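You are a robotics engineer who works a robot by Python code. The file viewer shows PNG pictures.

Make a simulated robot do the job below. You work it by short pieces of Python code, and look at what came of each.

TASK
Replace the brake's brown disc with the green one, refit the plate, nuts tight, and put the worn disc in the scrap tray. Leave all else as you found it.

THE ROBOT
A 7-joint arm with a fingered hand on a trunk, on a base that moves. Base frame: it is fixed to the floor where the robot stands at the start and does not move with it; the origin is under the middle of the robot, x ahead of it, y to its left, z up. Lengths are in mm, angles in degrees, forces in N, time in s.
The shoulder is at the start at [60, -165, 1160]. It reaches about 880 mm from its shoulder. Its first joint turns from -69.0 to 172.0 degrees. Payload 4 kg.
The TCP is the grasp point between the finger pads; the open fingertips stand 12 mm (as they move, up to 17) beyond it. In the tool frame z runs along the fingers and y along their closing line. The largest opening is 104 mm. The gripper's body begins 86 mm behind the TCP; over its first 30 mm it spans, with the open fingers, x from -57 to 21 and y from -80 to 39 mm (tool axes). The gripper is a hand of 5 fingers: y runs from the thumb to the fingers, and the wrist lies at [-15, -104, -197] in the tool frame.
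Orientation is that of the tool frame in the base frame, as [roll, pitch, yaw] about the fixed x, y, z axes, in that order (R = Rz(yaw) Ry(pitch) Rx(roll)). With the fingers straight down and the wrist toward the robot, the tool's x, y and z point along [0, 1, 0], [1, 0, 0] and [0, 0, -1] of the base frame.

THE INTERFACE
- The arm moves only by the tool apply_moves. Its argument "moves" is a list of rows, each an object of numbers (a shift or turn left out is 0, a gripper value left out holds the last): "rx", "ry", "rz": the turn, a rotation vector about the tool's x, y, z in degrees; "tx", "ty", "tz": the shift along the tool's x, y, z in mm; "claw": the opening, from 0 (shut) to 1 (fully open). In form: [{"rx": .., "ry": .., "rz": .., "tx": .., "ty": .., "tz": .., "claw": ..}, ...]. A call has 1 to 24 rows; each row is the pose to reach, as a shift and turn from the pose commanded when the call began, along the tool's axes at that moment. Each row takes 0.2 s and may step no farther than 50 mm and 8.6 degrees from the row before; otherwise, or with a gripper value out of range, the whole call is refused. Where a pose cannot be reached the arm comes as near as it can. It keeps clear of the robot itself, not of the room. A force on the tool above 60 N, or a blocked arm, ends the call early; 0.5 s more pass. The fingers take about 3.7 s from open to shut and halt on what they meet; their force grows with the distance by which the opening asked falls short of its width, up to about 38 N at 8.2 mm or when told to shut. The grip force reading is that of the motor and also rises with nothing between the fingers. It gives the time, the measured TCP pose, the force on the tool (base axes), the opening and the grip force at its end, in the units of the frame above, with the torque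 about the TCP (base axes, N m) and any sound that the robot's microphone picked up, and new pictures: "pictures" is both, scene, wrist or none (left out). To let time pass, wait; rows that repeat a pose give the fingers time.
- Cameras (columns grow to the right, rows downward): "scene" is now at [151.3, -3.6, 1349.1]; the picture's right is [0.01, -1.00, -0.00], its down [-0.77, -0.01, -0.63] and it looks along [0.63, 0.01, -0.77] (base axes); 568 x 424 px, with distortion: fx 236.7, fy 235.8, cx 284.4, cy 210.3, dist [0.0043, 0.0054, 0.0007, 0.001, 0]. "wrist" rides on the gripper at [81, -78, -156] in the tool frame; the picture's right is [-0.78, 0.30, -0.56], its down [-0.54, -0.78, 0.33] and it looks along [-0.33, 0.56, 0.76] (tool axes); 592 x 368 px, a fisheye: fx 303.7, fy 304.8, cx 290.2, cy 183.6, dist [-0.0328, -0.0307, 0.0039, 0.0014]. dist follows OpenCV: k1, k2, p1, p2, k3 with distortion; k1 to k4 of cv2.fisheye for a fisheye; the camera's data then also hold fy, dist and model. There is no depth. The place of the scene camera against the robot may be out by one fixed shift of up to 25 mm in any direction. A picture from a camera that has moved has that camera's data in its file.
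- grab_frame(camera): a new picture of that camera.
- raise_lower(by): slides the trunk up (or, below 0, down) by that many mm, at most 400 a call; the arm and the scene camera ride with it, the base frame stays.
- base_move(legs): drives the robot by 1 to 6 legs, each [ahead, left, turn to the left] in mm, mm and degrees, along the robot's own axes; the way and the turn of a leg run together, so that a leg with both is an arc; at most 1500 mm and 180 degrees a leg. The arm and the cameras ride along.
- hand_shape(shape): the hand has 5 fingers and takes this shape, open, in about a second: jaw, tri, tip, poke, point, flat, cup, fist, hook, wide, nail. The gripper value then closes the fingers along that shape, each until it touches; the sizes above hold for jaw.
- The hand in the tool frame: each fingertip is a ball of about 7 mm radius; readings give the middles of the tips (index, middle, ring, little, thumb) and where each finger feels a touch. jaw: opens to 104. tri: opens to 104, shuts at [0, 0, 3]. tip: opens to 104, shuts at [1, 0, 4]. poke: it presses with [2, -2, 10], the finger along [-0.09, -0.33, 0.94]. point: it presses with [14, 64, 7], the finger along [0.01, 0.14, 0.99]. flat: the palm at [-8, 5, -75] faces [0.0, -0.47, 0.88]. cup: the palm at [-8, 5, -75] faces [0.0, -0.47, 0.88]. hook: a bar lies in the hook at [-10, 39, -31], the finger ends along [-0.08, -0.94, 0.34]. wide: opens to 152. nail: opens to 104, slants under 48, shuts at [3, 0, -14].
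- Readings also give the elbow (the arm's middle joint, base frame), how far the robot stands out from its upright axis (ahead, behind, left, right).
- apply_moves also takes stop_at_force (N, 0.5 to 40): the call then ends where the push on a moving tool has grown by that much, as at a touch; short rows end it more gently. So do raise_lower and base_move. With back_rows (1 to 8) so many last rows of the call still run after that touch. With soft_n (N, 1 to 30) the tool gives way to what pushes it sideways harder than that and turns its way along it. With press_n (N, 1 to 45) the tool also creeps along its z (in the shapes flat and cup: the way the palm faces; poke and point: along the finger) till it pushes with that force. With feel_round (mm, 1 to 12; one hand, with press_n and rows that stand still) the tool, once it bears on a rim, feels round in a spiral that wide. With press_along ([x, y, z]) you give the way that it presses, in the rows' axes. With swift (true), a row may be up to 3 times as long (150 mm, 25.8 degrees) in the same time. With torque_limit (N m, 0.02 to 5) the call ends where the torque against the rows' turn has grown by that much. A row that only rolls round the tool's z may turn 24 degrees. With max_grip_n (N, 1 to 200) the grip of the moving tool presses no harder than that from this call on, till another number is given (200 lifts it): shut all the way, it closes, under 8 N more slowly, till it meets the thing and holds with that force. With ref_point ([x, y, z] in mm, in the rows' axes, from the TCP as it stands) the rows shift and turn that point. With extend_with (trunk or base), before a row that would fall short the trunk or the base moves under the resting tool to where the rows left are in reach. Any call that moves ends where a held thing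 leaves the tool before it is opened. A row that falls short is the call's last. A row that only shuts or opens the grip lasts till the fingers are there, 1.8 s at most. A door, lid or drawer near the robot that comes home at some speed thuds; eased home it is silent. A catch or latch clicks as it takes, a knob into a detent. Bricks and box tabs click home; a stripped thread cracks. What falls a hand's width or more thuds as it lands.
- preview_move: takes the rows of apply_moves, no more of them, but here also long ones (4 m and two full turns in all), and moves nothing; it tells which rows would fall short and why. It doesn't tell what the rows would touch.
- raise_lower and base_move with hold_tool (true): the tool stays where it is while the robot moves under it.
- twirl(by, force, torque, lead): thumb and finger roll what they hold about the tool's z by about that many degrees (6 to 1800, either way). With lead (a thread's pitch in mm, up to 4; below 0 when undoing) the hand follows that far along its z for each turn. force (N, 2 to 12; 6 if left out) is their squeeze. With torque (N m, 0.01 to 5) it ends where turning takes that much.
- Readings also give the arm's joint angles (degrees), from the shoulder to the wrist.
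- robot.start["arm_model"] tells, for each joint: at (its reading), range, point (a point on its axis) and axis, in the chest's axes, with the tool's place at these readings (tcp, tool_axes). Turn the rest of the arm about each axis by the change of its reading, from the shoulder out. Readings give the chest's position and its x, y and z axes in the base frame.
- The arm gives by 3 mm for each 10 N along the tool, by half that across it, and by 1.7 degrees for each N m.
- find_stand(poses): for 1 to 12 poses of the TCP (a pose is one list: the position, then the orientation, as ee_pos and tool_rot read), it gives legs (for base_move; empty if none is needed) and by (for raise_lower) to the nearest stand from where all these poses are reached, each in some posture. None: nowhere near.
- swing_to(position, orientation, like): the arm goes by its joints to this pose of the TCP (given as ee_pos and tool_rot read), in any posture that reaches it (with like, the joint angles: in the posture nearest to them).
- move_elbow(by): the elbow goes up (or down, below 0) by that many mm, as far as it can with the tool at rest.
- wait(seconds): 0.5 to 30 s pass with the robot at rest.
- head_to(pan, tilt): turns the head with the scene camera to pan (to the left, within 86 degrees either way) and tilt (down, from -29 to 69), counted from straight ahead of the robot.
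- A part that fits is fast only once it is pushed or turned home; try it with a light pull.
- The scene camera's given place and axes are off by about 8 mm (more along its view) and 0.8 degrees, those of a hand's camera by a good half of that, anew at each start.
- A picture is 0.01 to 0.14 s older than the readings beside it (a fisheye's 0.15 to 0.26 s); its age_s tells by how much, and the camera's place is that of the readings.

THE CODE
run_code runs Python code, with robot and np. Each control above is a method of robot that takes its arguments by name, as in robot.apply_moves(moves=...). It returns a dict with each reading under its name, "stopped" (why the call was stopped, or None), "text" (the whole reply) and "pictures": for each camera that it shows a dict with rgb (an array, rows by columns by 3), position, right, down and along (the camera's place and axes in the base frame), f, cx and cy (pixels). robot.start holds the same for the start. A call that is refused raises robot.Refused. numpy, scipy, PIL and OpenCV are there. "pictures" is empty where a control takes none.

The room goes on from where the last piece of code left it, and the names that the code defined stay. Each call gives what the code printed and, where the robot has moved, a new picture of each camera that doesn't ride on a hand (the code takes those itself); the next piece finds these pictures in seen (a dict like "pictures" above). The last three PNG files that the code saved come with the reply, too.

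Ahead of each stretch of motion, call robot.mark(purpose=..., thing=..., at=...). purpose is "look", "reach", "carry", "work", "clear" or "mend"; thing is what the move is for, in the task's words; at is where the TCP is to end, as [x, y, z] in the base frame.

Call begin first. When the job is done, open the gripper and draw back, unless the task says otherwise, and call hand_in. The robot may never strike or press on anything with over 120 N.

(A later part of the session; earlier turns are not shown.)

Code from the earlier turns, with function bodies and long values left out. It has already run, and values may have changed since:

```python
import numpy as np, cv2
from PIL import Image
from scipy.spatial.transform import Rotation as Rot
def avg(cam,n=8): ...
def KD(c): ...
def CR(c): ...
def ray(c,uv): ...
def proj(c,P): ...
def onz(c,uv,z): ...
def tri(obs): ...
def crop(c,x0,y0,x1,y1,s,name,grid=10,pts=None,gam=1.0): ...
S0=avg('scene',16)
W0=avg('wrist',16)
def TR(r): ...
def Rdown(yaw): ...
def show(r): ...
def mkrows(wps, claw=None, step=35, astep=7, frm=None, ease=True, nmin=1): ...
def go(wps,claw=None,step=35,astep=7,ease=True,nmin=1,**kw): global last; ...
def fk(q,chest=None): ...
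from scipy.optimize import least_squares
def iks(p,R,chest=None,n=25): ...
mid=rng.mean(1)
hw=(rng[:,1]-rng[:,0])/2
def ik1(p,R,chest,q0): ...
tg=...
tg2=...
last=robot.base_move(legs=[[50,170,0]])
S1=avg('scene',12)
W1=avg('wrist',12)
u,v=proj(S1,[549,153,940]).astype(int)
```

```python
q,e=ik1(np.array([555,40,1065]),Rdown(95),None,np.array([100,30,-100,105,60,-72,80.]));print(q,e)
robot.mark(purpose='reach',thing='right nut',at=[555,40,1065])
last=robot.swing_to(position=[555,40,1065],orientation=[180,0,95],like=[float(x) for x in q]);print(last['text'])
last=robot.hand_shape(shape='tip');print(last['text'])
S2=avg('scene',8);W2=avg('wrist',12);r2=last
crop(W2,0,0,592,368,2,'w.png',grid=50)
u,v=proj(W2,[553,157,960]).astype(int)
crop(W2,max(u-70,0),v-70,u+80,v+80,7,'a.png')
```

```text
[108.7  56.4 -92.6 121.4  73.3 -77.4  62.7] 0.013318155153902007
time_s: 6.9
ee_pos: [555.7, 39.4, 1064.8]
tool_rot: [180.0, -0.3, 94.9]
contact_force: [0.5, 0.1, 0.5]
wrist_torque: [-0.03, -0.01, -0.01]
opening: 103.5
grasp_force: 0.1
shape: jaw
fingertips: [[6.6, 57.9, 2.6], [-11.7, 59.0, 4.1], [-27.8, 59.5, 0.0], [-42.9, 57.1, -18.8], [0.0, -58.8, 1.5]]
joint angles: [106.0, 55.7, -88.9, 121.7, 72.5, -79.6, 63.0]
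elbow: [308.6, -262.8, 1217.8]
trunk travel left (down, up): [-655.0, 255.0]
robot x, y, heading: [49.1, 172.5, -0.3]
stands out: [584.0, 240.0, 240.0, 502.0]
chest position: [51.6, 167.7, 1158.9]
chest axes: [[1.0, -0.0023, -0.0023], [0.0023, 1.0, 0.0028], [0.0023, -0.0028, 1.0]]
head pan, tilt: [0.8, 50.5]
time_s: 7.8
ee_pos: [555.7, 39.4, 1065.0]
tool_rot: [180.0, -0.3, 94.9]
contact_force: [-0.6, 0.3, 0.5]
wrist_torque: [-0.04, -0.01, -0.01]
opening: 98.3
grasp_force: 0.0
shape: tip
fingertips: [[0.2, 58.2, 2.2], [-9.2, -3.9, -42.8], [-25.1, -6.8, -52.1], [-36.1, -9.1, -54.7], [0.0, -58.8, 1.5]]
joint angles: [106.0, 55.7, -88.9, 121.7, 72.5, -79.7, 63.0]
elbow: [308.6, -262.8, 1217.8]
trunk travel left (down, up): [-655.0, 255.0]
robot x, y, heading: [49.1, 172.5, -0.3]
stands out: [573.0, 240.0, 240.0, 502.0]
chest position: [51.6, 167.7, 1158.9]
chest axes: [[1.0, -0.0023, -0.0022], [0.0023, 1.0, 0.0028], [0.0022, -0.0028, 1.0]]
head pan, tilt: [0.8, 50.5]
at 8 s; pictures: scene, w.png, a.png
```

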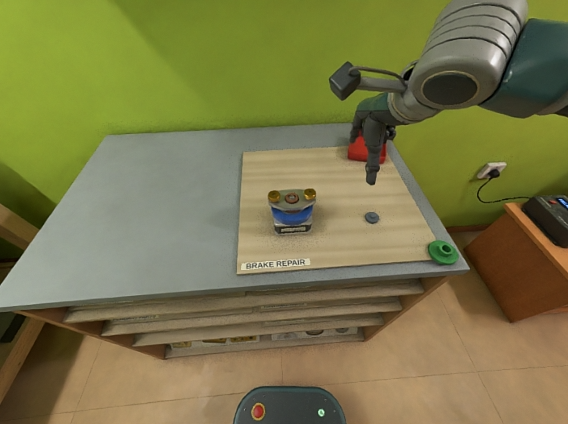

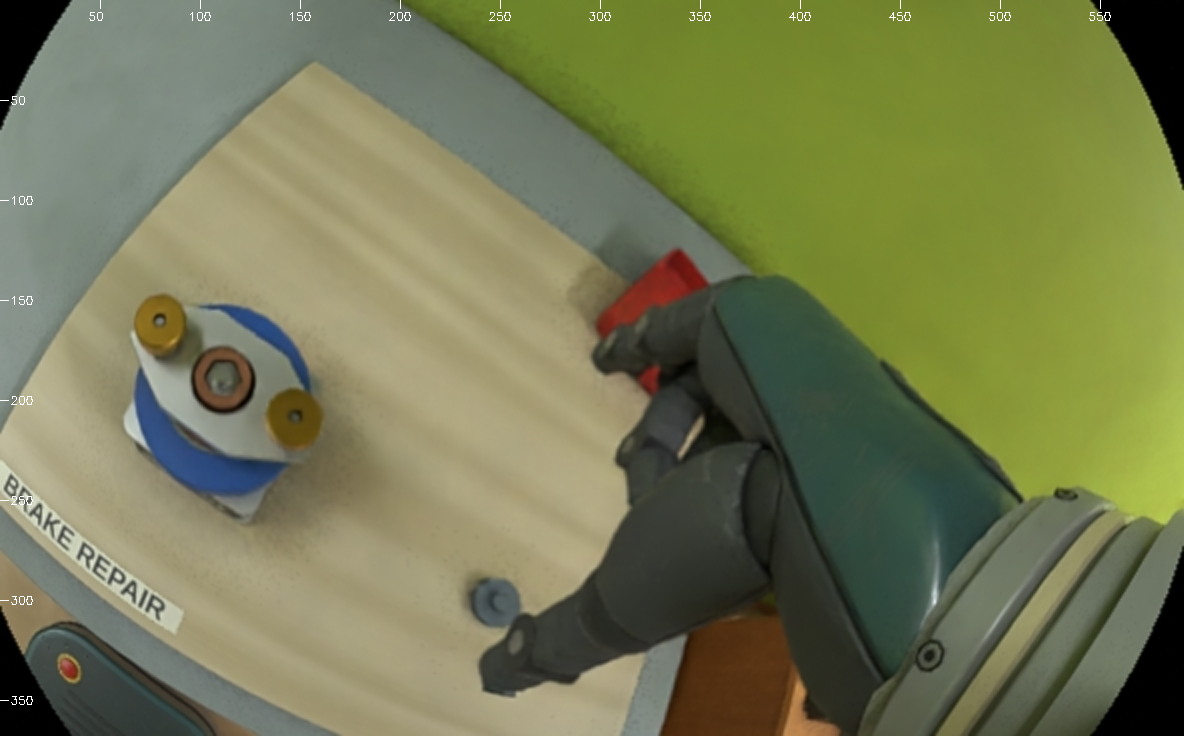

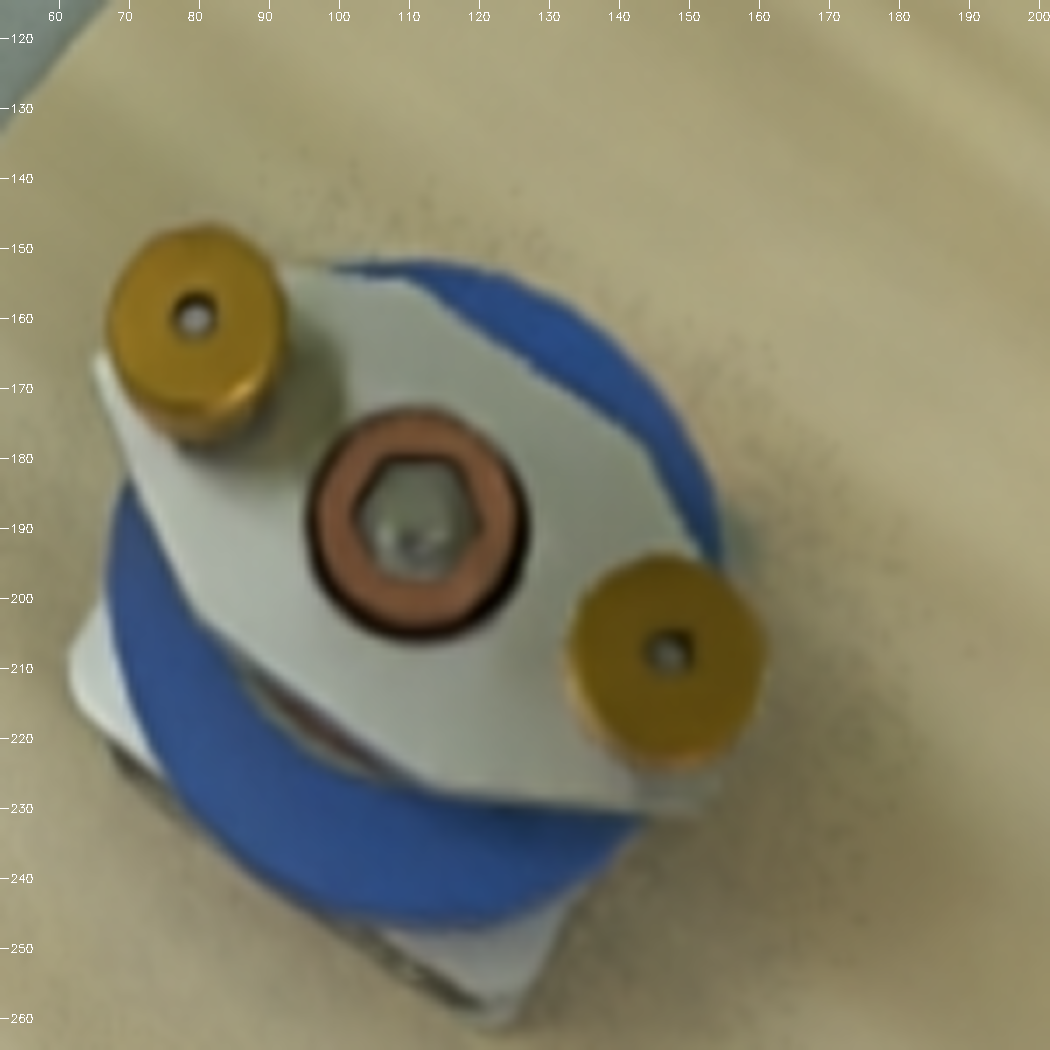

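```python
print('nutL',tri([(W2,(79.4,159.5)),(S1,(273.2,193.8))]))
print('nutR',tri([(W2,(147.2,207.6)),(S1,(309.2,191.8))]))
robot.mark(purpose='reach',thing='right nut',at=[554,118,1010])
go([([555,100,1045],Rdown(95)),([554,118,1010],None)],claw=0.44,step=20)
print(last['text'])
S3=avg('scene',8);W3=avg('wrist',12);r3=last
crop(W3,0,0,592,368,2,'w.png',grid=50)
u,v=proj(W3,[553,140,970]).astype(int)
crop(W3,max(u-90,0),v-80,u+100,v+80,6,'a.png')
```

```text
nutL (array([535. , 194.5, 994.3]), [0.4, 0.4])
nutR (array([539. , 123.1, 997.9]), [2.3, 2.3])
t 9.5 pos [551.5, 117.1, 1010.5] rot [-179.9, 0.3, 94.9] F [-0.3, -0.6, -0.1] T [0.01, -0.01, 0.0] open 43.7 grip 0.1 stop None
time_s: 9.5
ee_pos: [551.5, 117.1, 1010.5]
tool_rot: [-179.9, 0.3, 94.9]
contact_force: [-0.3, -0.6, -0.1]
wrist_torque: [0.01, -0.01, 0.0]
opening: 43.7
grasp_force: 0.1
shape: tip
fingertips: [[0.2, 30.0, 5.0], [-9.5, -4.3, -48.0], [-25.1, -7.5, -55.1], [-37.0, -7.7, -62.2], [0.0, -29.4, 3.5]]
joint angles: [100.6, 43.0, -92.8, 122.4, 62.8, -80.4, 77.3]
elbow: [367.1, -211.3, 1206.1]
joints allow a turn about the tool's z of: [130.0, -220.0]
trunk travel left (down, up): [-655.0, 255.0]
robot x, y, heading: [49.1, 172.5, -0.3]
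stands out: [555.0, 240.0, 240.0, 450.0]
chest position: [51.6, 168.1, 1160.3]
chest axes: [[1.0, -0.0023, -0.0026], [0.0023, 1.0, 0.0023], [0.0026, -0.0023, 1.0]]
head pan, tilt: [0.8, 50.5]
at 10 s; pictures: scene, w.png, a.png
```

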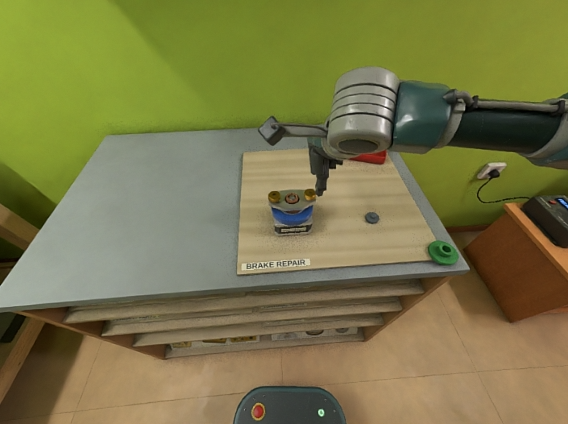

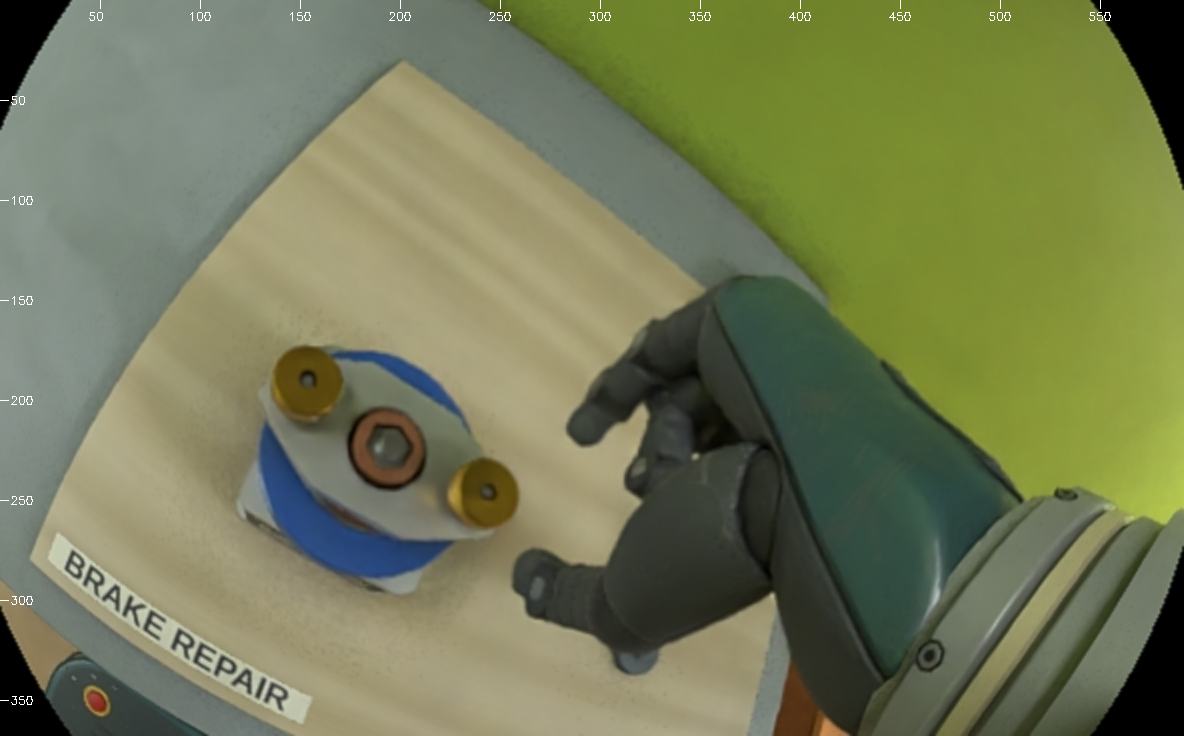

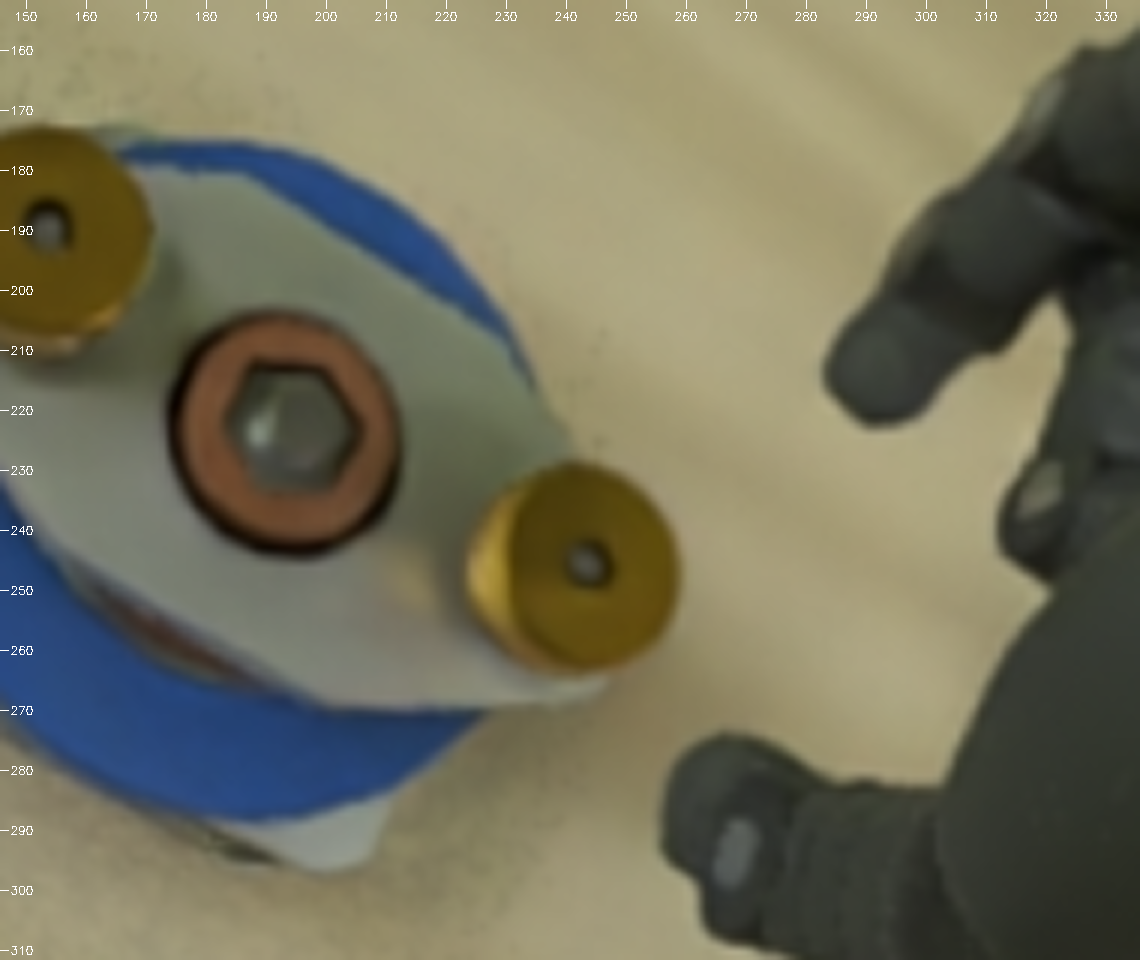

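```python
def tips(r): return np.array(r['ee_pos'])+np.array(r['fingertips'])@TR(r).T
print('nutL',tri([(W2,(79.4,159.5)),(W3,(153.7,189.2))]))
print('nutR',tri([(W2,(147.2,207.6)),(W3,(243.9,245.6))]))
print('hub',tri([(W2,(111.2,188.4)),(W3,(193.8,223))]))
print('matBL',tri([(W2,(157.5,30.3)),(W3,(201.5,29.7))]))
print(proj(W3,tips(r3)),proj(W2,tips(r2)),proj(S2,tips(r2)),proj(S3,tips(r3)))
def ball(c,P,rad,n=24):
    d=P-c['position'];d/=np.linalg.norm(d);a=np.cross(d,[0,0,1.]);a/=np.linalg.norm(a);b=np.cross(d,a)
    t=np.linspace(0,2*np.pi,n,endpoint=False);return proj(c,P+rad*(np.outer(np.cos(t),a)+np.outer(np.sin(t),b)))
def circ(P,rad,n=48):
    t=np.linspace(0,2*np.pi,n,endpoint=False);return np.array(P)+rad*np.c_[np.cos(t),np.sin(t),0*t]
crop(W3,220,160,350,320,7,'a.png',pts=np.vstack([ball(W3,t,7) for t in tips(r3)[[0,1,4]]]),gam=.7)
crop(W2,220,150,350,360,5,'b.png',pts=np.vstack([ball(W2,t,7) for t in tips(r2)[[0,1,4]]]),gam=.7)
crop(S3,260,130,350,240,10,'c.png',pts=np.vstack([ball(S3,t,7) for t in tips(r3)[[0,4]]]),gam=.7)
```

```text
nutL (array([544.7, 206. , 961.1]), [0.6, 0.6])
nutR (array([551.5, 127.1, 960.6]), [0.4, 0.4])
hub (array([548.1, 166.7, 946.7]), [0.4, 0.4])
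matBL (array([830.8, 321.8, 854.5]), [0.7, 0.7])
[[299.2 205.2]
 [353.9 239.8]
 [381.7 255.1]
 [404.8 261.8]
 [273.  284.6]] [[312.1 170.6]
 [346.6 237.8]
 [377.4 251.9]
 [392.4 262.8]
 [258.9 326.2]] [[347.7 143. ]
 [367.3 141.7]
 [378.7 137.6]
 [386.1 136.7]
 [364.5 182.7]] [[309.4 175. ]
 [319.3 165.9]
 [328.4 163.6]
 [335.4 160.2]
 [313.9 194.7]]
at 10 s; pictures: a.png, b.png, c.png
```

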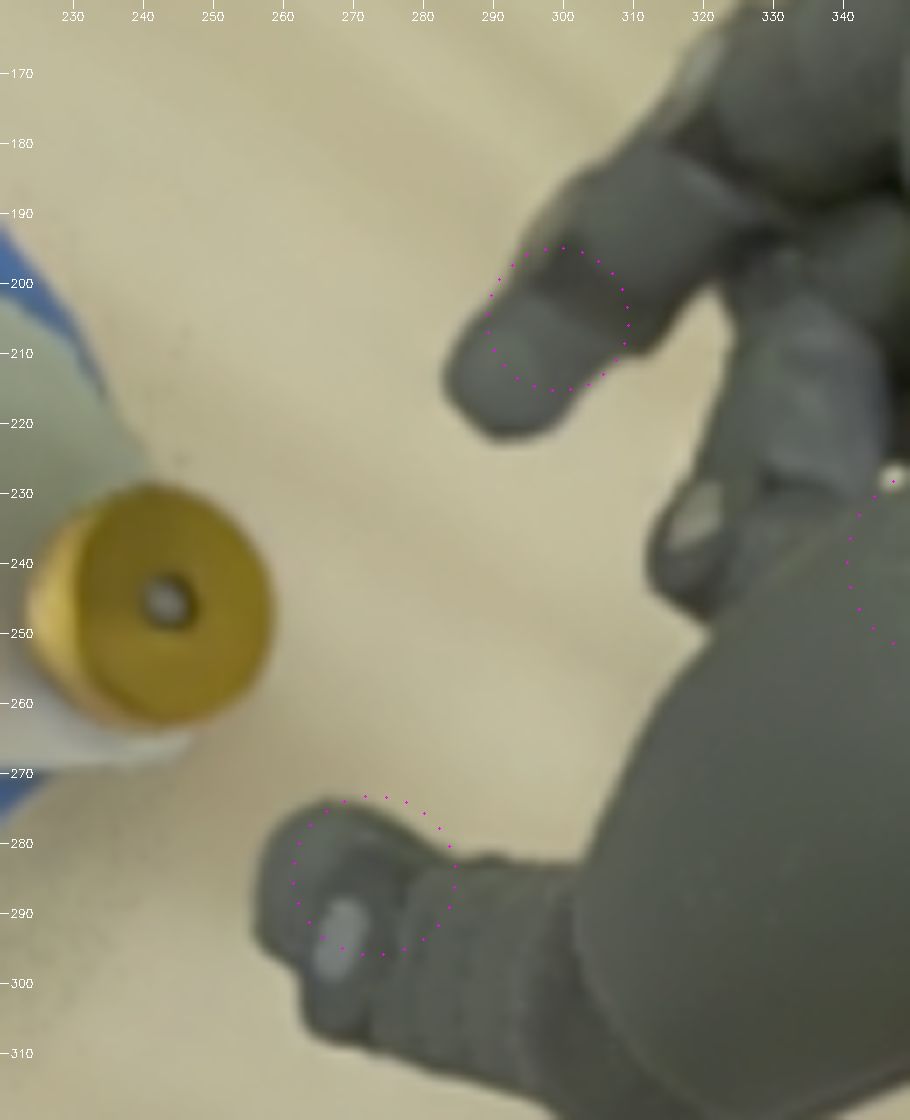

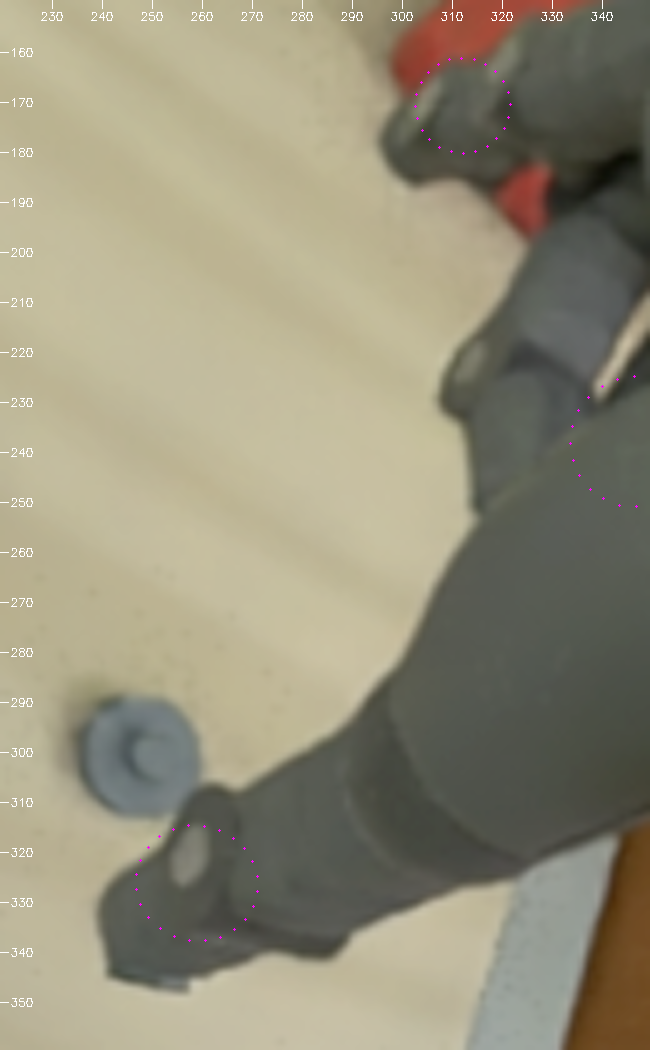

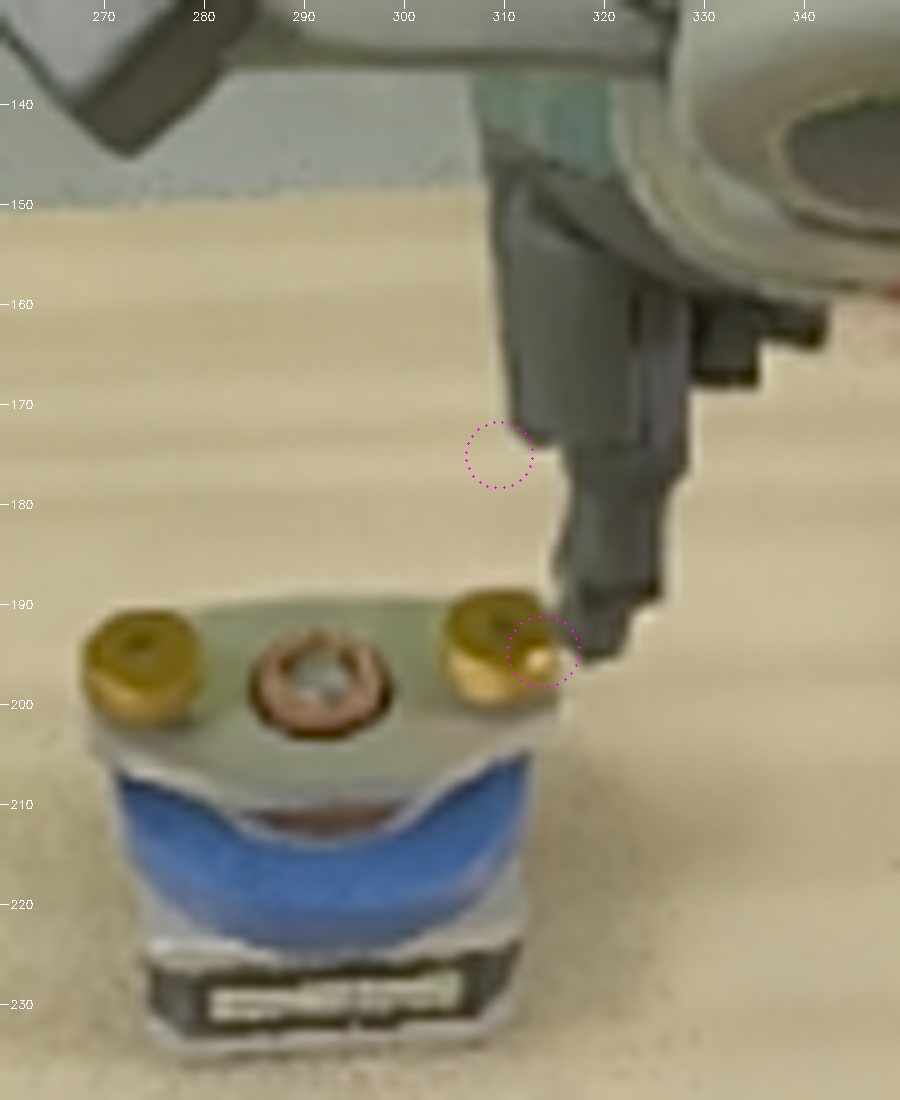

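```python
def sheet(items,name,h=12,s=10,cols=5):
    tiles=[]
    for lab,c,uv in items:
        u,v=int(round(uv[0])),int(round(uv[1]))
        im=cv2.copyMakeBorder(c['rgb'],60,60,60,60,cv2.BORDER_CONSTANT)
        if not(-20<u<c['rgb'].shape[1]+20 and -20<v<c['rgb'].shape[0]+20): continue
        t=cv2.resize(im[v+60-h:v+61+h,u+60-h:u+61+h],None,fx=s,fy=s,interpolation=cv2.INTER_CUBIC)
        m=h*s+s//2
        for k in range(-h+2,h,5):
            cv2.line(t,(m+k*s,0),(m+k*s,6),(255,255,255),1);cv2.line(t,(0,m+k*s),(6,m+k*s),(255,255,255),1)
        cv2.circle(t,(int(m+(uv[0]-u)*s),int(m+(uv[1]-v)*s)),2,(255,0,255),-1)
        cv2.putText(t,'%s %.1f,%.1f'%(lab,uv[0],uv[1]),(8,t.shape[0]-8),0,.5,(255,255,255),1);tiles.append(t)
    while len(tiles)%cols: tiles.append(tiles[0]*0)
    Image.fromarray(np.vstack([np.hstack(tiles[i:i+cols]) for i in range(0,len(tiles),cols)])).save(name)
items=[('BL W1',W1,(61,8)),('BL W2',W2,(157.5,30.3)),('BL W3',W3,(201.5,29.7)),('BL S1',S1,(243,152)),('BL S3',S3,(243,152)),
('FL W3',W3,(15,279)),('FL S1',S1,(236,273.5)),('FL S3',S3,(236,273.5)),('lab W2',W2,(88,316.5)),('lab W3',W3,(152,362)),('lab S1',S1,(310,265)),('lab S3',S3,(310,265)),
('peg W1',W1,(91,223.5)),('peg W2',W2,(250.5,301)),('peg S1',S1,(372.5,215.3)),('peg S3',S3,(372.5,215.3)),('th S1',S1,(513,151.5)),('th S2',S2,(371,181)),('th S3',S3,(319.2,192.5)),('ix S1',S1,(471,112))]
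sheet(items,'a.png')
```

```text
at 10 s; pictures: a.png
```

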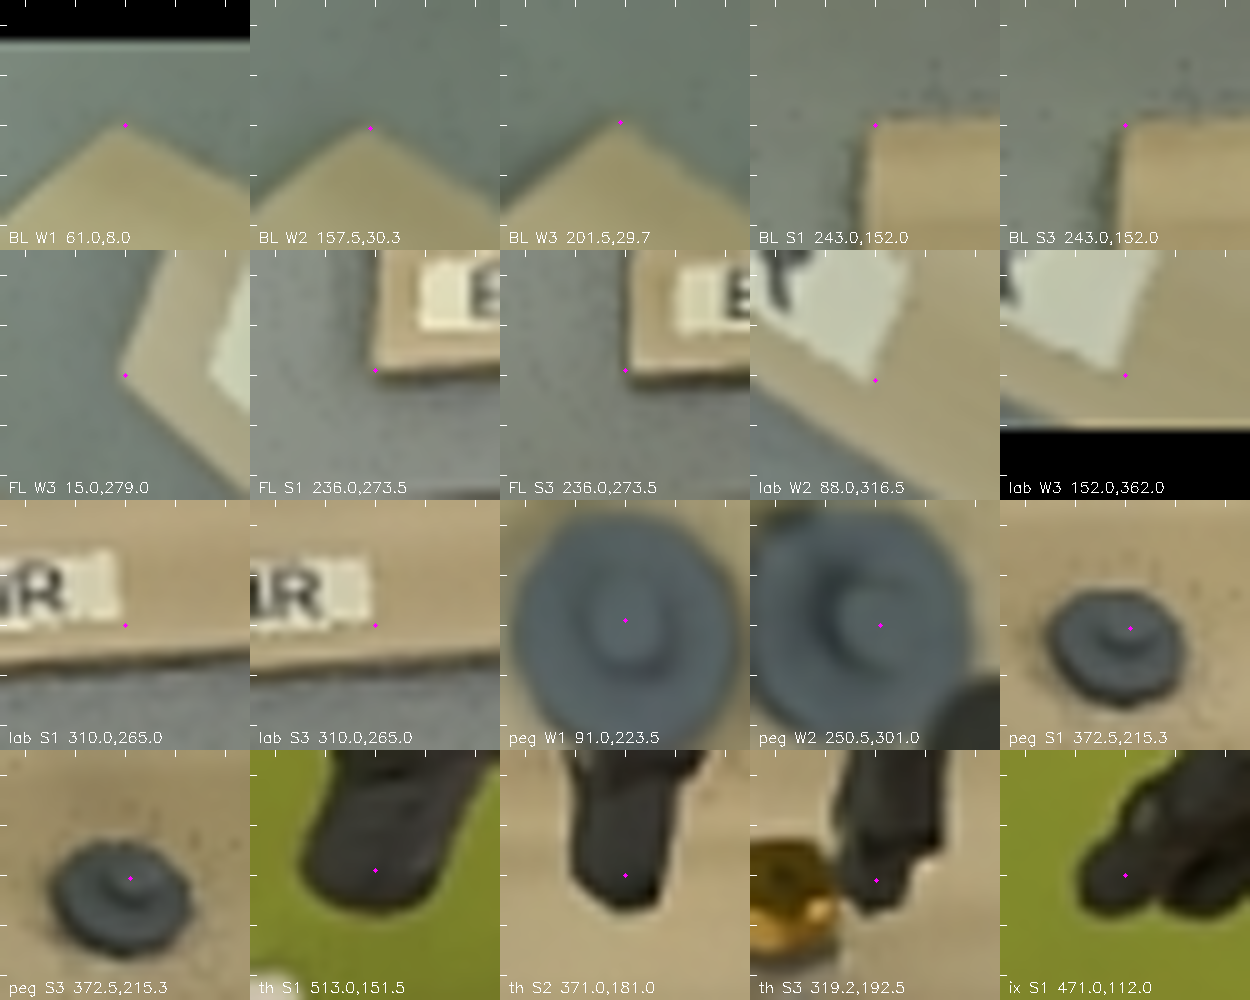

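```python
r1={'ee_pos':[571.8,-176.8,1111.6],'tool_rot':[-180,0,89.9],'fingertips':robot.start['fingertips']}
CAM={'S1':S1,'S3':S3,'S2':S2,'W1':W1,'W2':W2,'W3':W3}
OBS=[('BL','W1',(60.6,7.7)),('BL','W2',(157.4,29.8)),('BL','W3',(201.7,29.2)),('BL','S1',(242.6,151.6)),('BL','S3',(242.8,151.8)),
('FL','W3',(14.2,278.8)),('FL','S1',(235.6,273.6)),('FL','S3',(236.2,273.8)),('lab','W2',(87.3,316.7)),('lab','W3',(151,361.9)),('lab','S1',(309.6,264.4)),('lab','S3',(309.7,264.6)),
('peg','W1',(91.2,223.3)),('peg','W2',(250.5,300.3)),('peg','S1',(372.5,215.2)),('peg','S3',(372.6,215.3)),
('nutL','W2',(79.4,159.5)),('nutL','W3',(153.7,189.2)),('nutL','S1',(273.2,193.8)),('nutR','W2',(147.2,207.6)),('nutR','W3',(243.9,245.6)),('nutR','S1',(309.2,191.8)),
('hub','W2',(111.2,188.4)),('hub','W3',(193.8,223)),('hub','S1',(291.2,197.3)),('far','W1',(281,77)),('far','S1',(378.5,121.2))]
FIX=[(tips(r1)[4],'S1',(512,150),2),(tips(r1)[0],'S1',(470.5,112),2),(tips(r2)[4],'S2',(370.5,180.3),1),(tips(r3)[4],'S3',(319.2,192.2),1),
(tips(r3)[4],'W3',(267,285),3),(tips(r3)[0],'W3',(293,212),3),(tips(r2)[0],'W2',(305,177),3),(tips(r2)[4],'W2',(251,333),3)]
def adj(c,d):
    c=dict(c);R=CR(c);c['position']=np.array(c['position'])+R@d[:3];R=R@Rot.from_rotvec(np.radians(d[3:6])).as_matrix()
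    c['right'],c['down'],c['along']=R.T;return c
KNOWN=[]
def BA(verbose=True):
    global dW,dS,PT
    names=sorted({o[0] for o in OBS});cn=sorted(CAM)
    P0=np.array([tri([(CAM[c],uv) for n,c,uv in OBS if n==m])[0] for m in names])
    def f(x):
        P=x[12:12+3*len(names)].reshape(-1,3);E=x[12+3*len(names):].reshape(-1,6)
        C={k:adj(CAM[k],(x[:6] if k[0]=='W' else x[6:12])+E[i]) for i,k in enumerate(cn)}
        r=[(proj(C[c],P[names.index(n)])-uv)/.4 for n,c,uv in OBS]+[(proj(C[c],p)-uv)/s for p,c,uv,s in FIX]
        r+=[(P[names.index(n)]-p)/np.array(s) for n,p,s in KNOWN]
        z=[P[names.index(n)][2] for n in('BL','FL','lab')]
        return np.r_[np.concatenate(r),x[:3]/3.5,x[3:6]/.4,x[6:9]/14,x[9:12]/.7,(E/np.array([.25,.25,.25,.05,.05,.05])).ravel(),(z[0]-z[1])/.5,(z[1]-z[2])/.7]
    s=least_squares(f,np.r_[np.zeros(12),P0.ravel(),np.zeros(6*len(cn))])
    sd=np.sqrt(np.diag(np.linalg.inv(s.jac.T@s.jac)))
    dW,dS=s.x[:6],s.x[6:12];PT={n:s.x[12+3*i:15+3*i] for i,n in enumerate(names)}
    with np.printoptions(precision=2): print('cost',2*s.cost,'dW',dW,sd[:6],'dS',dS,sd[6:12])
    for i,n in enumerate(names): print(n,PT[n],sd[12+3*i:15+3*i])
    if verbose: print(s.fun[:2*(len(OBS)+len(FIX))+3*len(KNOWN)])
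BA()
```

```text
cost 27.24897822645177 dW [ 5.44 -2.7  -2.68  0.53 -0.19  0.07] [1.09 1.14 2.16 0.22 0.22 0.14] dS [-6.83  1.78  1.9  -0.51 -0.34  0.21] [2.52 2.28 2.29 0.26 0.28 0.18]
BL [826.3 321.2 871.4] [3.  1.9 2.6]
FL [409.6 285.  871.4] [1.6 1.4 2.6]
far [1021.  -162.9  861.9] [8.2 2.6 5.9]
hub [550.7 167.  956.7] [1.5 1.1 2.5]
lab [431.2 126.4 871.6] [1.5 1.2 2.5]
nutL [546.8 205.6 971.8] [1.6 1.1 2.6]
nutR [554.2 128.  970. ] [1.5 1.1 2.3]
peg [558.  -32.1 884.9] [1.6 1.4 2.2]
[ 0.4 -0.4 -0.6  0.4  0.1 -0.1  0.2  0.1  0.1 -0.2  0.3  0.5 -0.2 -0.7
 -0.9 -0.1 -0.4 -0.5 -0.1 -0.2  0.4  0.1  1.2  0.6 -0.1  1.   0.3 -0.4
 -0.9 -0.6 -0.1 -0.1 -0.  -0.7 -0.   0.4  0.4  0.5 -0.3 -0.3  0.4 -0.
  0.   0.9 -0.1 -0.1  0.1  0.1 -0.1  0.2  0.  -0.   0.   0.   0.1  0.2
  0.5  0.4 -0.1 -1.2 -0.4 -0.7 -0.6  1.5 -0.3 -0.3  0.3  0.3  0.2 -0.6]
at 10 s; pictures: none, as the robot has not moved
```

```python
robot.mark(purpose='reach',thing='right nut',at=[554,128,969])
go([([554,128,990],Rdown(95)),([554,128,969],None)],step=10,stop_at_force=4)
S4=avg('scene',8);W4=avg('wrist',12);r4=last
crop(W4,140,140,340,320,6,'a.png',gam=.8)
crop(S4,260,150,350,240,10,'c.png',gam=.7)
```

```text
t 11.7 pos [555.8, 128.5, 967.5] rot [180.0, 0.3, 94.9] F [-1.1, 0.0, 0.2] T [0.01, 0.0, 0.0] open 45.3 grip 0.1 stop None
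at 12 s; pictures: scene, a.png, c.png
```

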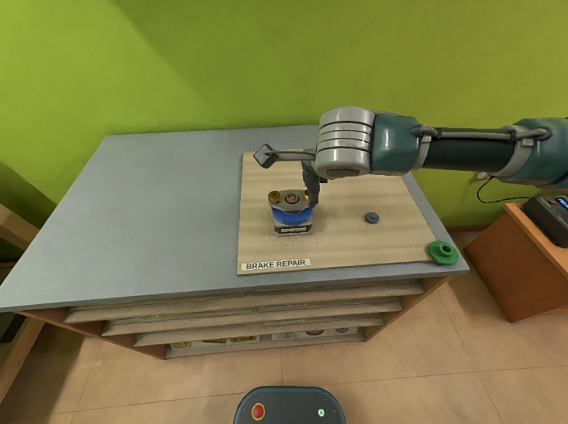

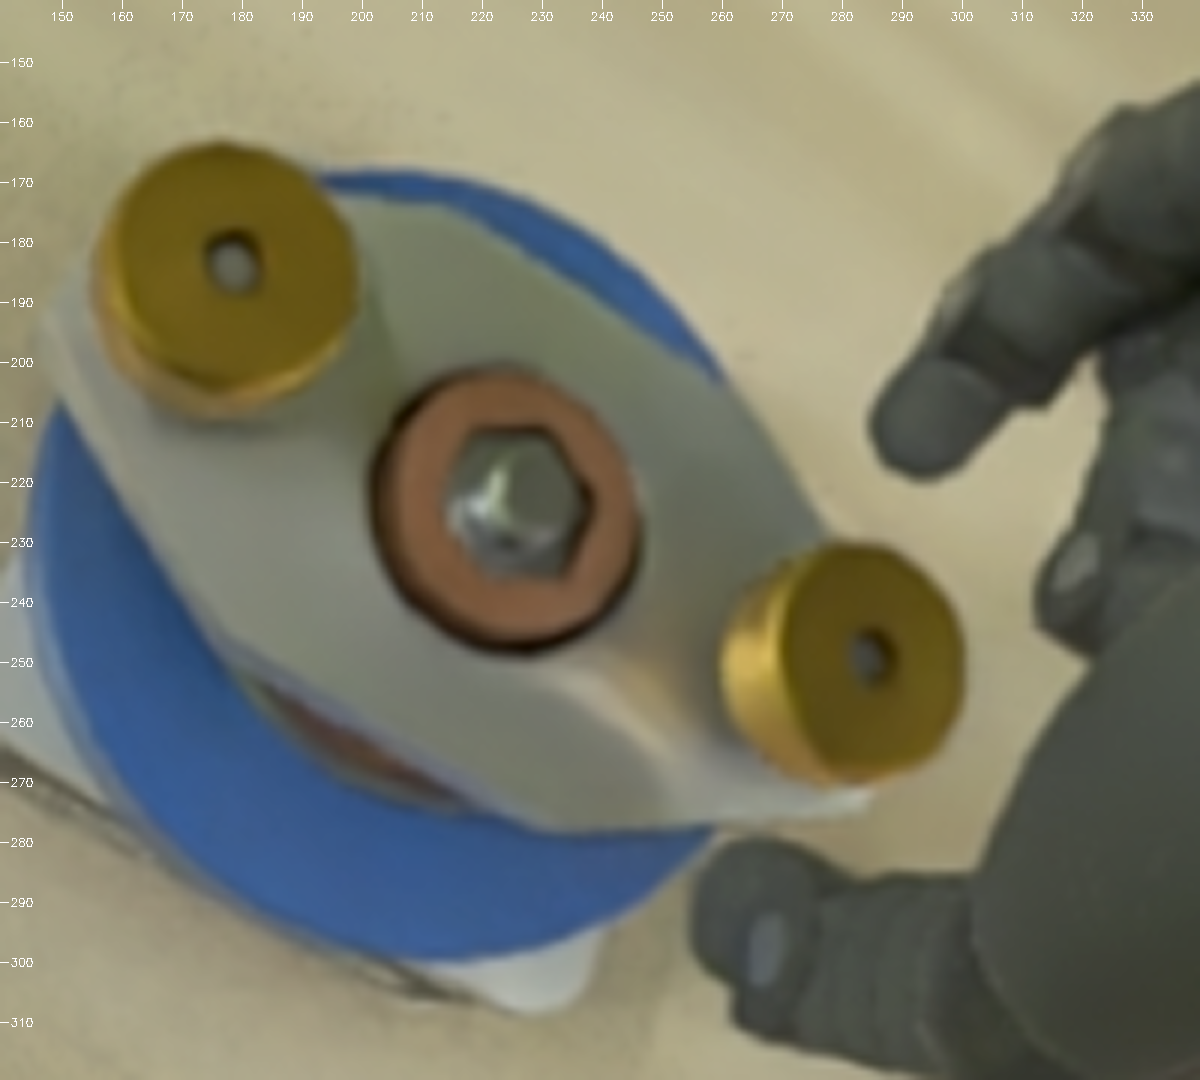

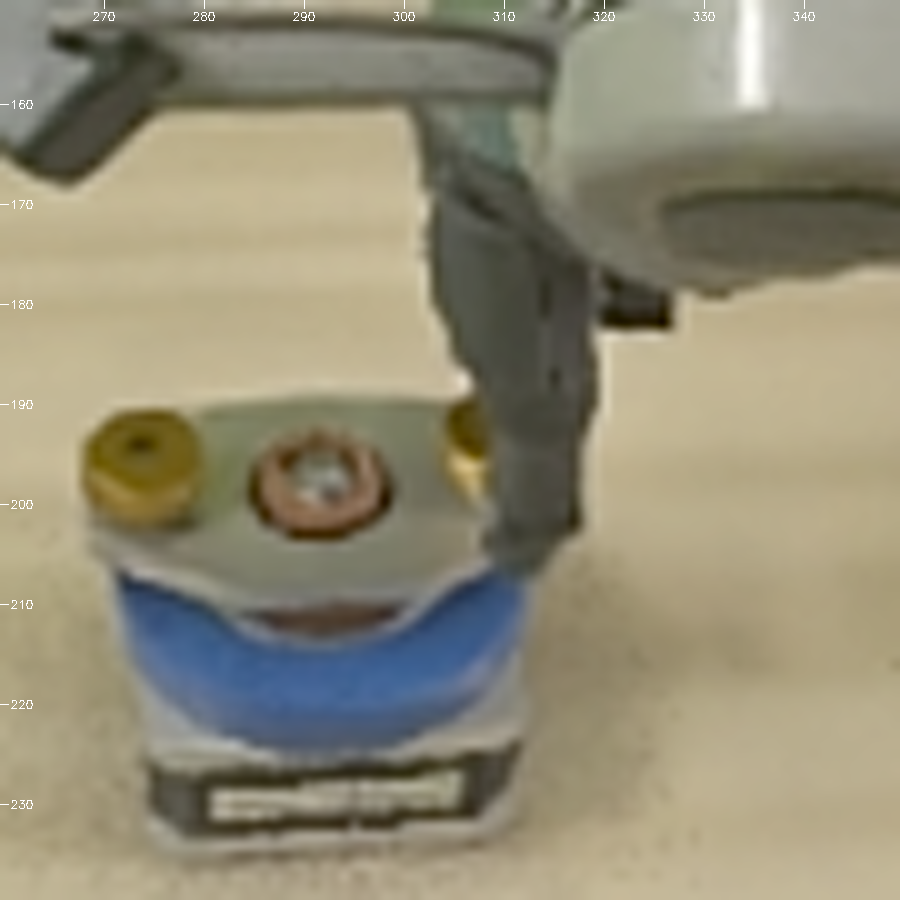

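```python
CAM.update(W4=W4,S4=S4)
OBS+=[('nutL','W4',(178.6,183.3)),('nutR','W4',(285.3,249)),('hub','W4',(225.3,223.8))]
FIX+=[(tips(r4)[4],'S4',(311.5,204),1)]
A4=adj(W4,dW)
sheet([(n,W4,proj(A4,PT[n])) for n in PT],'a.png')
print(W3['position'],np.array(r3['ee_pos'])+TR(r3)@[81,-78,-156],W4['position'],np.array(r4['ee_pos'])+TR(r4)@[81,-78,-156])
print(last['text'])
```

```text
[ 468.4  193.7 1166.2] [ 467.1  192.  1166.2] [ 472.8  203.5 1124.4] [ 471.1  203.4 1123.1]
time_s: 11.7
ee_pos: [555.8, 128.5, 967.5]
tool_rot: [180.0, 0.3, 94.9]
contact_force: [-1.1, 0.0, 0.2]
wrist_torque: [0.01, 0.0, 0.0]
opening: 45.3
grasp_force: 0.1
shape: tip
fingertips: [[0.2, 30.0, 5.0], [-9.5, -4.3, -48.0], [-25.1, -7.5, -55.1], [-37.0, -7.7, -62.2], [0.0, -30.8, 3.1]]
joint angles: [95.7, 41.0, -95.2, 121.7, 56.3, -78.6, 80.2]
elbow: [377.4, -202.2, 1185.2]
joints allow a turn about the tool's z of: [110.0, -230.0]
trunk travel left (down, up): [-655.0, 255.0]
robot x, y, heading: [49.1, 172.5, -0.3]
stands out: [559.0, 240.0, 240.0, 441.0]
chest position: [51.7, 168.2, 1160.3]
chest axes: [[1.0, -0.0023, -0.0026], [0.0023, 1.0, 0.0022], [0.0026, -0.0022, 1.0]]
head pan, tilt: [0.8, 50.5]
at 12 s; pictures: a.png
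```

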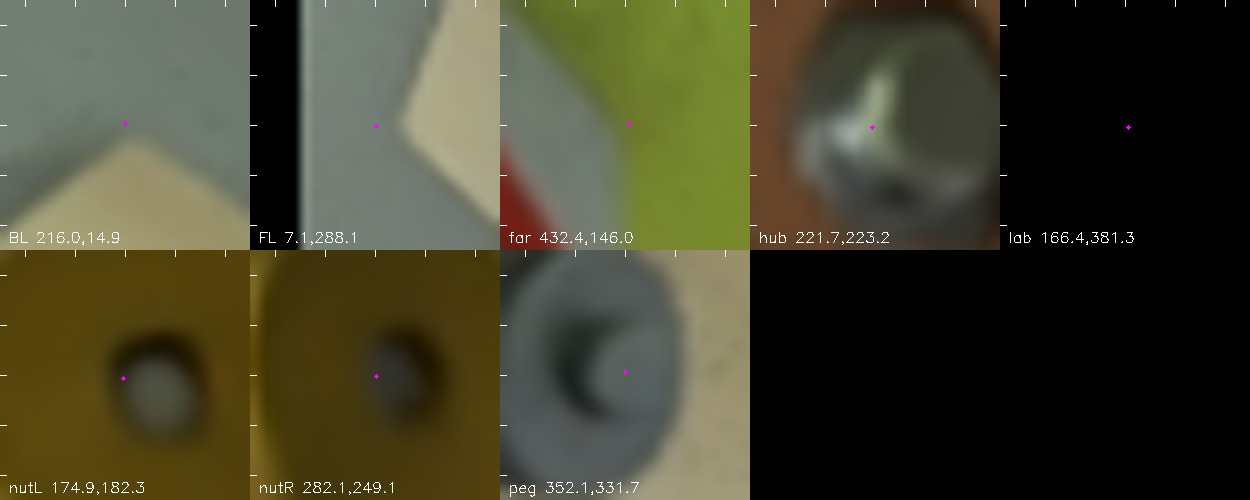

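```python
for c,r in ((W0,robot.start),(W1,r1),(W2,r2),(W3,r3),(W4,r4)):
    R=TR(r)
    with np.printoptions(precision=2): print(R.T@(c['position']-r['ee_pos']),np.degrees(Rot.from_matrix(R.T@CR(c)).as_rotvec()))
for r in (robot.start,r2,r3,r4):
    p,R,_=fk(r['joint angles'],[0,0,0]);Cx=np.array(r['chest axes']).T
    print(Cx@p+r['chest position'],Rot.from_matrix(Cx@R).as_euler('xyz',degrees=True),r['ee_pos'],r['tool_rot'])
g=robot.grab_frame(camera='wrist');print(g['text'],g['taken'],g['pictures']['wrist']['position'])
```

```text
[  81.67  -75.1  -155.76] [-38.6   38.4  143.71]
[  82.96  -77.74 -155.6 ] [-38.66  38.36 143.54]
[  82.8   -78.18 -156.07] [-38.72  38.37 143.63]
[  82.6   -76.53 -156.  ] [-38.46  38.49 143.69]
[  80.99  -76.29 -157.33] [-38.4   38.37 143.68]
[ 520.3 -340.9 1113.7] [180.    0.3  90. ] [522.0, -345.6, 1111.1] [-180.0, -0.1, 90.0]
[ 553.5   44.5 1065.4] [179.9  -0.   94.8] [555.7, 39.4, 1065.0] [180.0, -0.3, 94.9]
[ 550.   122.5 1010.8] [180.    0.3  94.9] [551.5, 117.1, 1010.5] [-179.9, 0.3, 94.9]
[554.  133.  969.1] [180.    0.3  94.9] [555.8, 128.5, 967.5] [180.0, 0.3, 94.9]
taken  [ 472.8  203.5 1124.4]
at 12 s; pictures: none, as the robot has not moved
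```

```python
r1.update({'joint angles':[-12.2,118.3,18.5,105.6,101.0,-53.3,28.3],'chest position':[51.1,167.0,1159.6],'chest axes':[[1.0,-0.0021,-0.0018],[0.0021,1.0,0.0031],[0.0018,-0.0031,1.0]]})
def FKr(r):
    p,R,_=fk(r['joint angles'],[0,0,0]);Cx=np.array(r['chest axes']).T
    return Cx@p+r['chest position'],Rot.from_matrix(Cx@R).as_matrix()
for c,r in ((W0,robot.start),(W1,r1),(W2,r2),(W3,r3),(W4,r4)):
    p,R=FKr(r)
    with np.printoptions(precision=2): print(R.T@(c['position']-p),np.degrees(Rot.from_matrix(R.T@CR(c)).as_rotvec()),r['ee_pos']-p,r['chest position'])
for c in (S1,S2,S3,S4):
    with np.printoptions(precision=4): print(c['position'],c['along'],c['right'])
```

```text
[  76.1   -73.3  -153.64] [-38.2   38.5  143.93] [ 1.71 -4.69 -2.6 ] [1.7, -3.3, 1160.5]
[  76.49  -74.98 -154.46] [-38.39  38.5  143.75] [ 2.75 -5.86 -1.45] [51.1, 167.0, 1159.6]
[  76.71  -76.29 -156.22] [-38.32  38.39 143.74] [ 2.21 -5.05 -0.36] [51.6, 167.7, 1158.9]
[  76.99  -75.06 -155.93] [-38.37  38.33 143.76] [ 1.53 -5.41 -0.28] [51.6, 168.1, 1160.3]
[  76.38  -74.71 -155.78] [-38.39  38.32 143.72] [ 1.82 -4.49 -1.59] [51.7, 168.2, 1160.3]
[ 200.4  166.8 1349.1] [ 0.6341  0.0097 -0.7732] [ 0.0114 -0.9999 -0.0031]
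[ 201.1  167.6 1348.3] [ 0.6337  0.0093 -0.7735] [ 0.0112 -0.9999 -0.0028]
[ 201.7  168.3 1349.1] [ 0.6334  0.0089 -0.7738] [ 0.0112 -0.9999 -0.0023]
[ 201.7  168.3 1349.1] [ 0.6334  0.0089 -0.7738] [ 0.0112 -0.9999 -0.0023]
at 12 s; pictures: none, as the robot has not moved
```

```python
OBS+=[('BL','W4',(216.9,16.0)),('FL','W4',(9.2,288.1)),('peg','W4',(353,332.2))]
import inspect
PV=np.array([.6,.6,.6,.15,.15,.15]);PVS=np.array([.2,.2,.2,.03,.03,.03])
def BA(verbose=False):
    global dW,dS,PT,CA
    names=sorted({o[0] for o in OBS});cn=sorted(CAM)
    P0=np.array([PT[m] if m in PT else tri([(CAM[c],uv) for n,c,uv in OBS if n==m])[0] for m in names])
    sig=np.array([PV if k[0]=='W' else PVS for k in cn])
    def cams(x):
        E=x[12+3*len(names):].reshape(-1,6)
        return {k:adj(CAM[k],(x[:6] if k[0]=='W' else x[6:12])+E[i]) for i,k in enumerate(cn)},E
    def f(x):
        P=x[12:12+3*len(names)].reshape(-1,3);C,E=cams(x)
        r=[(proj(C[c],P[names.index(n)])-uv)/.4 for n,c,uv in OBS]+[(proj(C[c],p)-uv)/s for p,c,uv,s in FIX]
        r+=[(P[names.index(n)]-p)/np.array(s) for n,p,s in KNOWN]
        z=[P[names.index(n)][2] for n in('BL','FL','lab','nutL','nutR')]
        return np.r_[np.concatenate(r),x[:3]/3.5,x[3:6]/.4,x[6:9]/14,x[9:12]/.7,(E/sig).ravel(),(z[0]-z[1])/.5,(z[1]-z[2])/.7,(z[3]-z[4])/.2]
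    s=least_squares(f,np.r_[dW,dS,P0.ravel(),np.zeros(6*len(cn))])
    sd=np.sqrt(np.diag(np.linalg.inv(s.jac.T@s.jac)))
    dW,dS=s.x[:6],s.x[6:12];PT={n:s.x[12+3*i:15+3*i] for i,n in enumerate(names)};CA,E=cams(s.x)
    with np.printoptions(precision=2):
        print('cost',2*s.cost,'dW',dW,sd[:6],'dS',dS,sd[6:12])
        for k,e in zip(cn,E):
            if k[0]=='W': print(k,e)
    for i,n in enumerate(names): print(n,PT[n],sd[12+3*i:15+3*i])
    if verbose: print(s.fun[:2*(len(OBS)+len(FIX))+3*len(KNOWN)])
PAIRS=[(W0,robot.start),(W1,r1),(W2,r2),(W3,r3),(W4,r4)]
def mount():
    global CT,CRT
    CT=np.mean([TR(r).T@(c['position']-r['ee_pos']) for c,r in PAIRS],0)
    CRT=Rot.from_matrix([TR(r).T@CR(c) for c,r in PAIRS]).mean().as_matrix()
mount();print(CT,CRT.T*100)
def toolof(c):
    R=CR(c)@CRT.T;return c['position']-R@CT,R
BA(True)
p,R=toolof(W4);print(p,R.T@(PT['nutR']-p))
```

```text
[  82.2  -76.8 -156.2] [[-77.6  29.7 -55.6]
 [-53.5 -77.7  33.2]
 [-33.4  55.5  76.2]]
cost 32.36147638282575 dW [ 3.98 -2.51 -3.22  0.52  0.05  0.04] [1.08 1.13 2.09 0.24 0.21 0.19] dS [-7.27  1.43  3.16 -0.53 -0.24  0.19] [2.49 2.33 2.37 0.25 0.28 0.22]
W1 [ 0.09  0.24 -0.2  -0.05 -0.02  0.06]
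W2 [-0.08 -0.58  0.26  0.04 -0.01  0.  ]
W3 [ 0.57  0.26  0.47 -0.02  0.11 -0.05]
W4 [-0.46  0.01 -0.62  0.1  -0.07  0.  ]
BL [826.1 320.2 871.3] [3.2 2.2 2.6]
FL [410.4 284.1 871.3] [1.6 1.4 2.6]
far [1021.9 -164.1  861.5] [9.1 2.8 6.3]
hub [550.  166.6 958.3] [1.5 1.1 2.3]
lab [431.6 125.9 871.8] [1.4 1.2 2.5]
nutL [546.6 205.  972. ] [1.5 1.1 2.1]
nutR [553.5 128.1 971.9] [1.4 1.1 2.1]
peg [557.5 -32.2 885.6] [1.6 1.3 2.2]
[ 0.2 -0.6 -0.5  0.6 -0.7  0.2  0.   0.1 -0.  -0.3  0.1 -0.2  0.  -0.8
 -0.6 -0.3  0.2 -0.3 -0.5 -0.5  0.4  0.3  1.3  0.7 -0.2  0.7  0.1  0.4
 -0.8 -0.3  0.1  0.1  0.6 -0.2  0.2  0.5  0.3  0.8 -0.6 -0.6  0.7 -0.3
 -0.4  0.2 -0.1 -0.   0.5  0.2 -0.2 -0.2  0.  -0.   0.   0.1 -0.5 -0.4
  0.   0.7 -0.4 -0.1  0.8 -0.3 -0.3  0.6  0.2 -0.7  0.2  0.3  0.5  0.4
 -0.  -1.1 -0.5 -0.6 -0.6  1.4 -0.4 -0.4  0.5  0.3  0.6 -0.6 -0.4  0.4]
[556.3 127.7 968.5] [ 0.7 -2.8 -3.5]
at 12 s; pictures: none, as the robot has not moved
```

```python
last=robot.apply_moves(moves=[dict(tx=0.3,ty=-2.5,tz=-1.5,claw=0.34)]);show(last)
robot.mark(purpose='work',thing='right nut',at=[553.5,128,972])
last=robot.twirl(by=-720,force=8,torque=0.8,lead=-1.0);print(last['text'])
S5=avg('scene',8);W5=avg('wrist',12);r5=last;PAIRS.append((W5,r5))
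A=adj(W5,dW);print(toolof(W5)[0])
crop(W5,140,140,340,320,6,'a.png',gam=.8,pts=proj(A,[PT['nutL'],PT['nutR'],PT['hub']]))
crop(S5,260,150,350,240,10,'c.png',gam=.7)
```

```text
t 12.4 pos [553.3, 129.2, 970.5] rot [-179.9, 0.3, 94.9] F [0.2, -1.4, 0.6] T [-0.01, 0.0, 0.02] open 36.5 grip 10.7 stop None
time_s: 62.2
ee_pos: [553.2, 128.5, 972.2]
tool_rot: [179.5, 0.8, -84.7]
contact_force: [-0.1, -0.6, -0.7]
mean force: [-0.14, -0.55, 0.02]
wrist_torque: [0.03, 0.0, 0.0]
opening: 30.3
grasp_force: 0.1
shape: tip
fingertips: [[-0.4, 23.4, 4.2], [-9.0, -4.1, -47.9], [-24.8, -6.2, -59.3], [-37.3, -6.6, -64.6], [0.9, -23.8, 3.0]]
joint angles: [92.3, 18.3, -92.7, 69.5, 121.5, -113.7, -128.7]
elbow: [437.4, -84.9, 1177.3]
trunk travel left (down, up): [-657.0, 253.0]
robot x, y, heading: [49.1, 172.5, -0.3]
stands out: [672.0, 240.0, 240.0, 324.0]
chest position: [53.7, 168.9, 1164.2]
chest axes: [[1.0, -0.0023, -0.0033], [0.0023, 1.0, 0.0016], [0.0033, -0.0016, 1.0]]
head pan, tilt: [0.8, 50.5]
fingers rolled: -720.0
strokes: 5
[553.9 129.8 972. ]
at 62 s; pictures: scene, a.png, c.png
```

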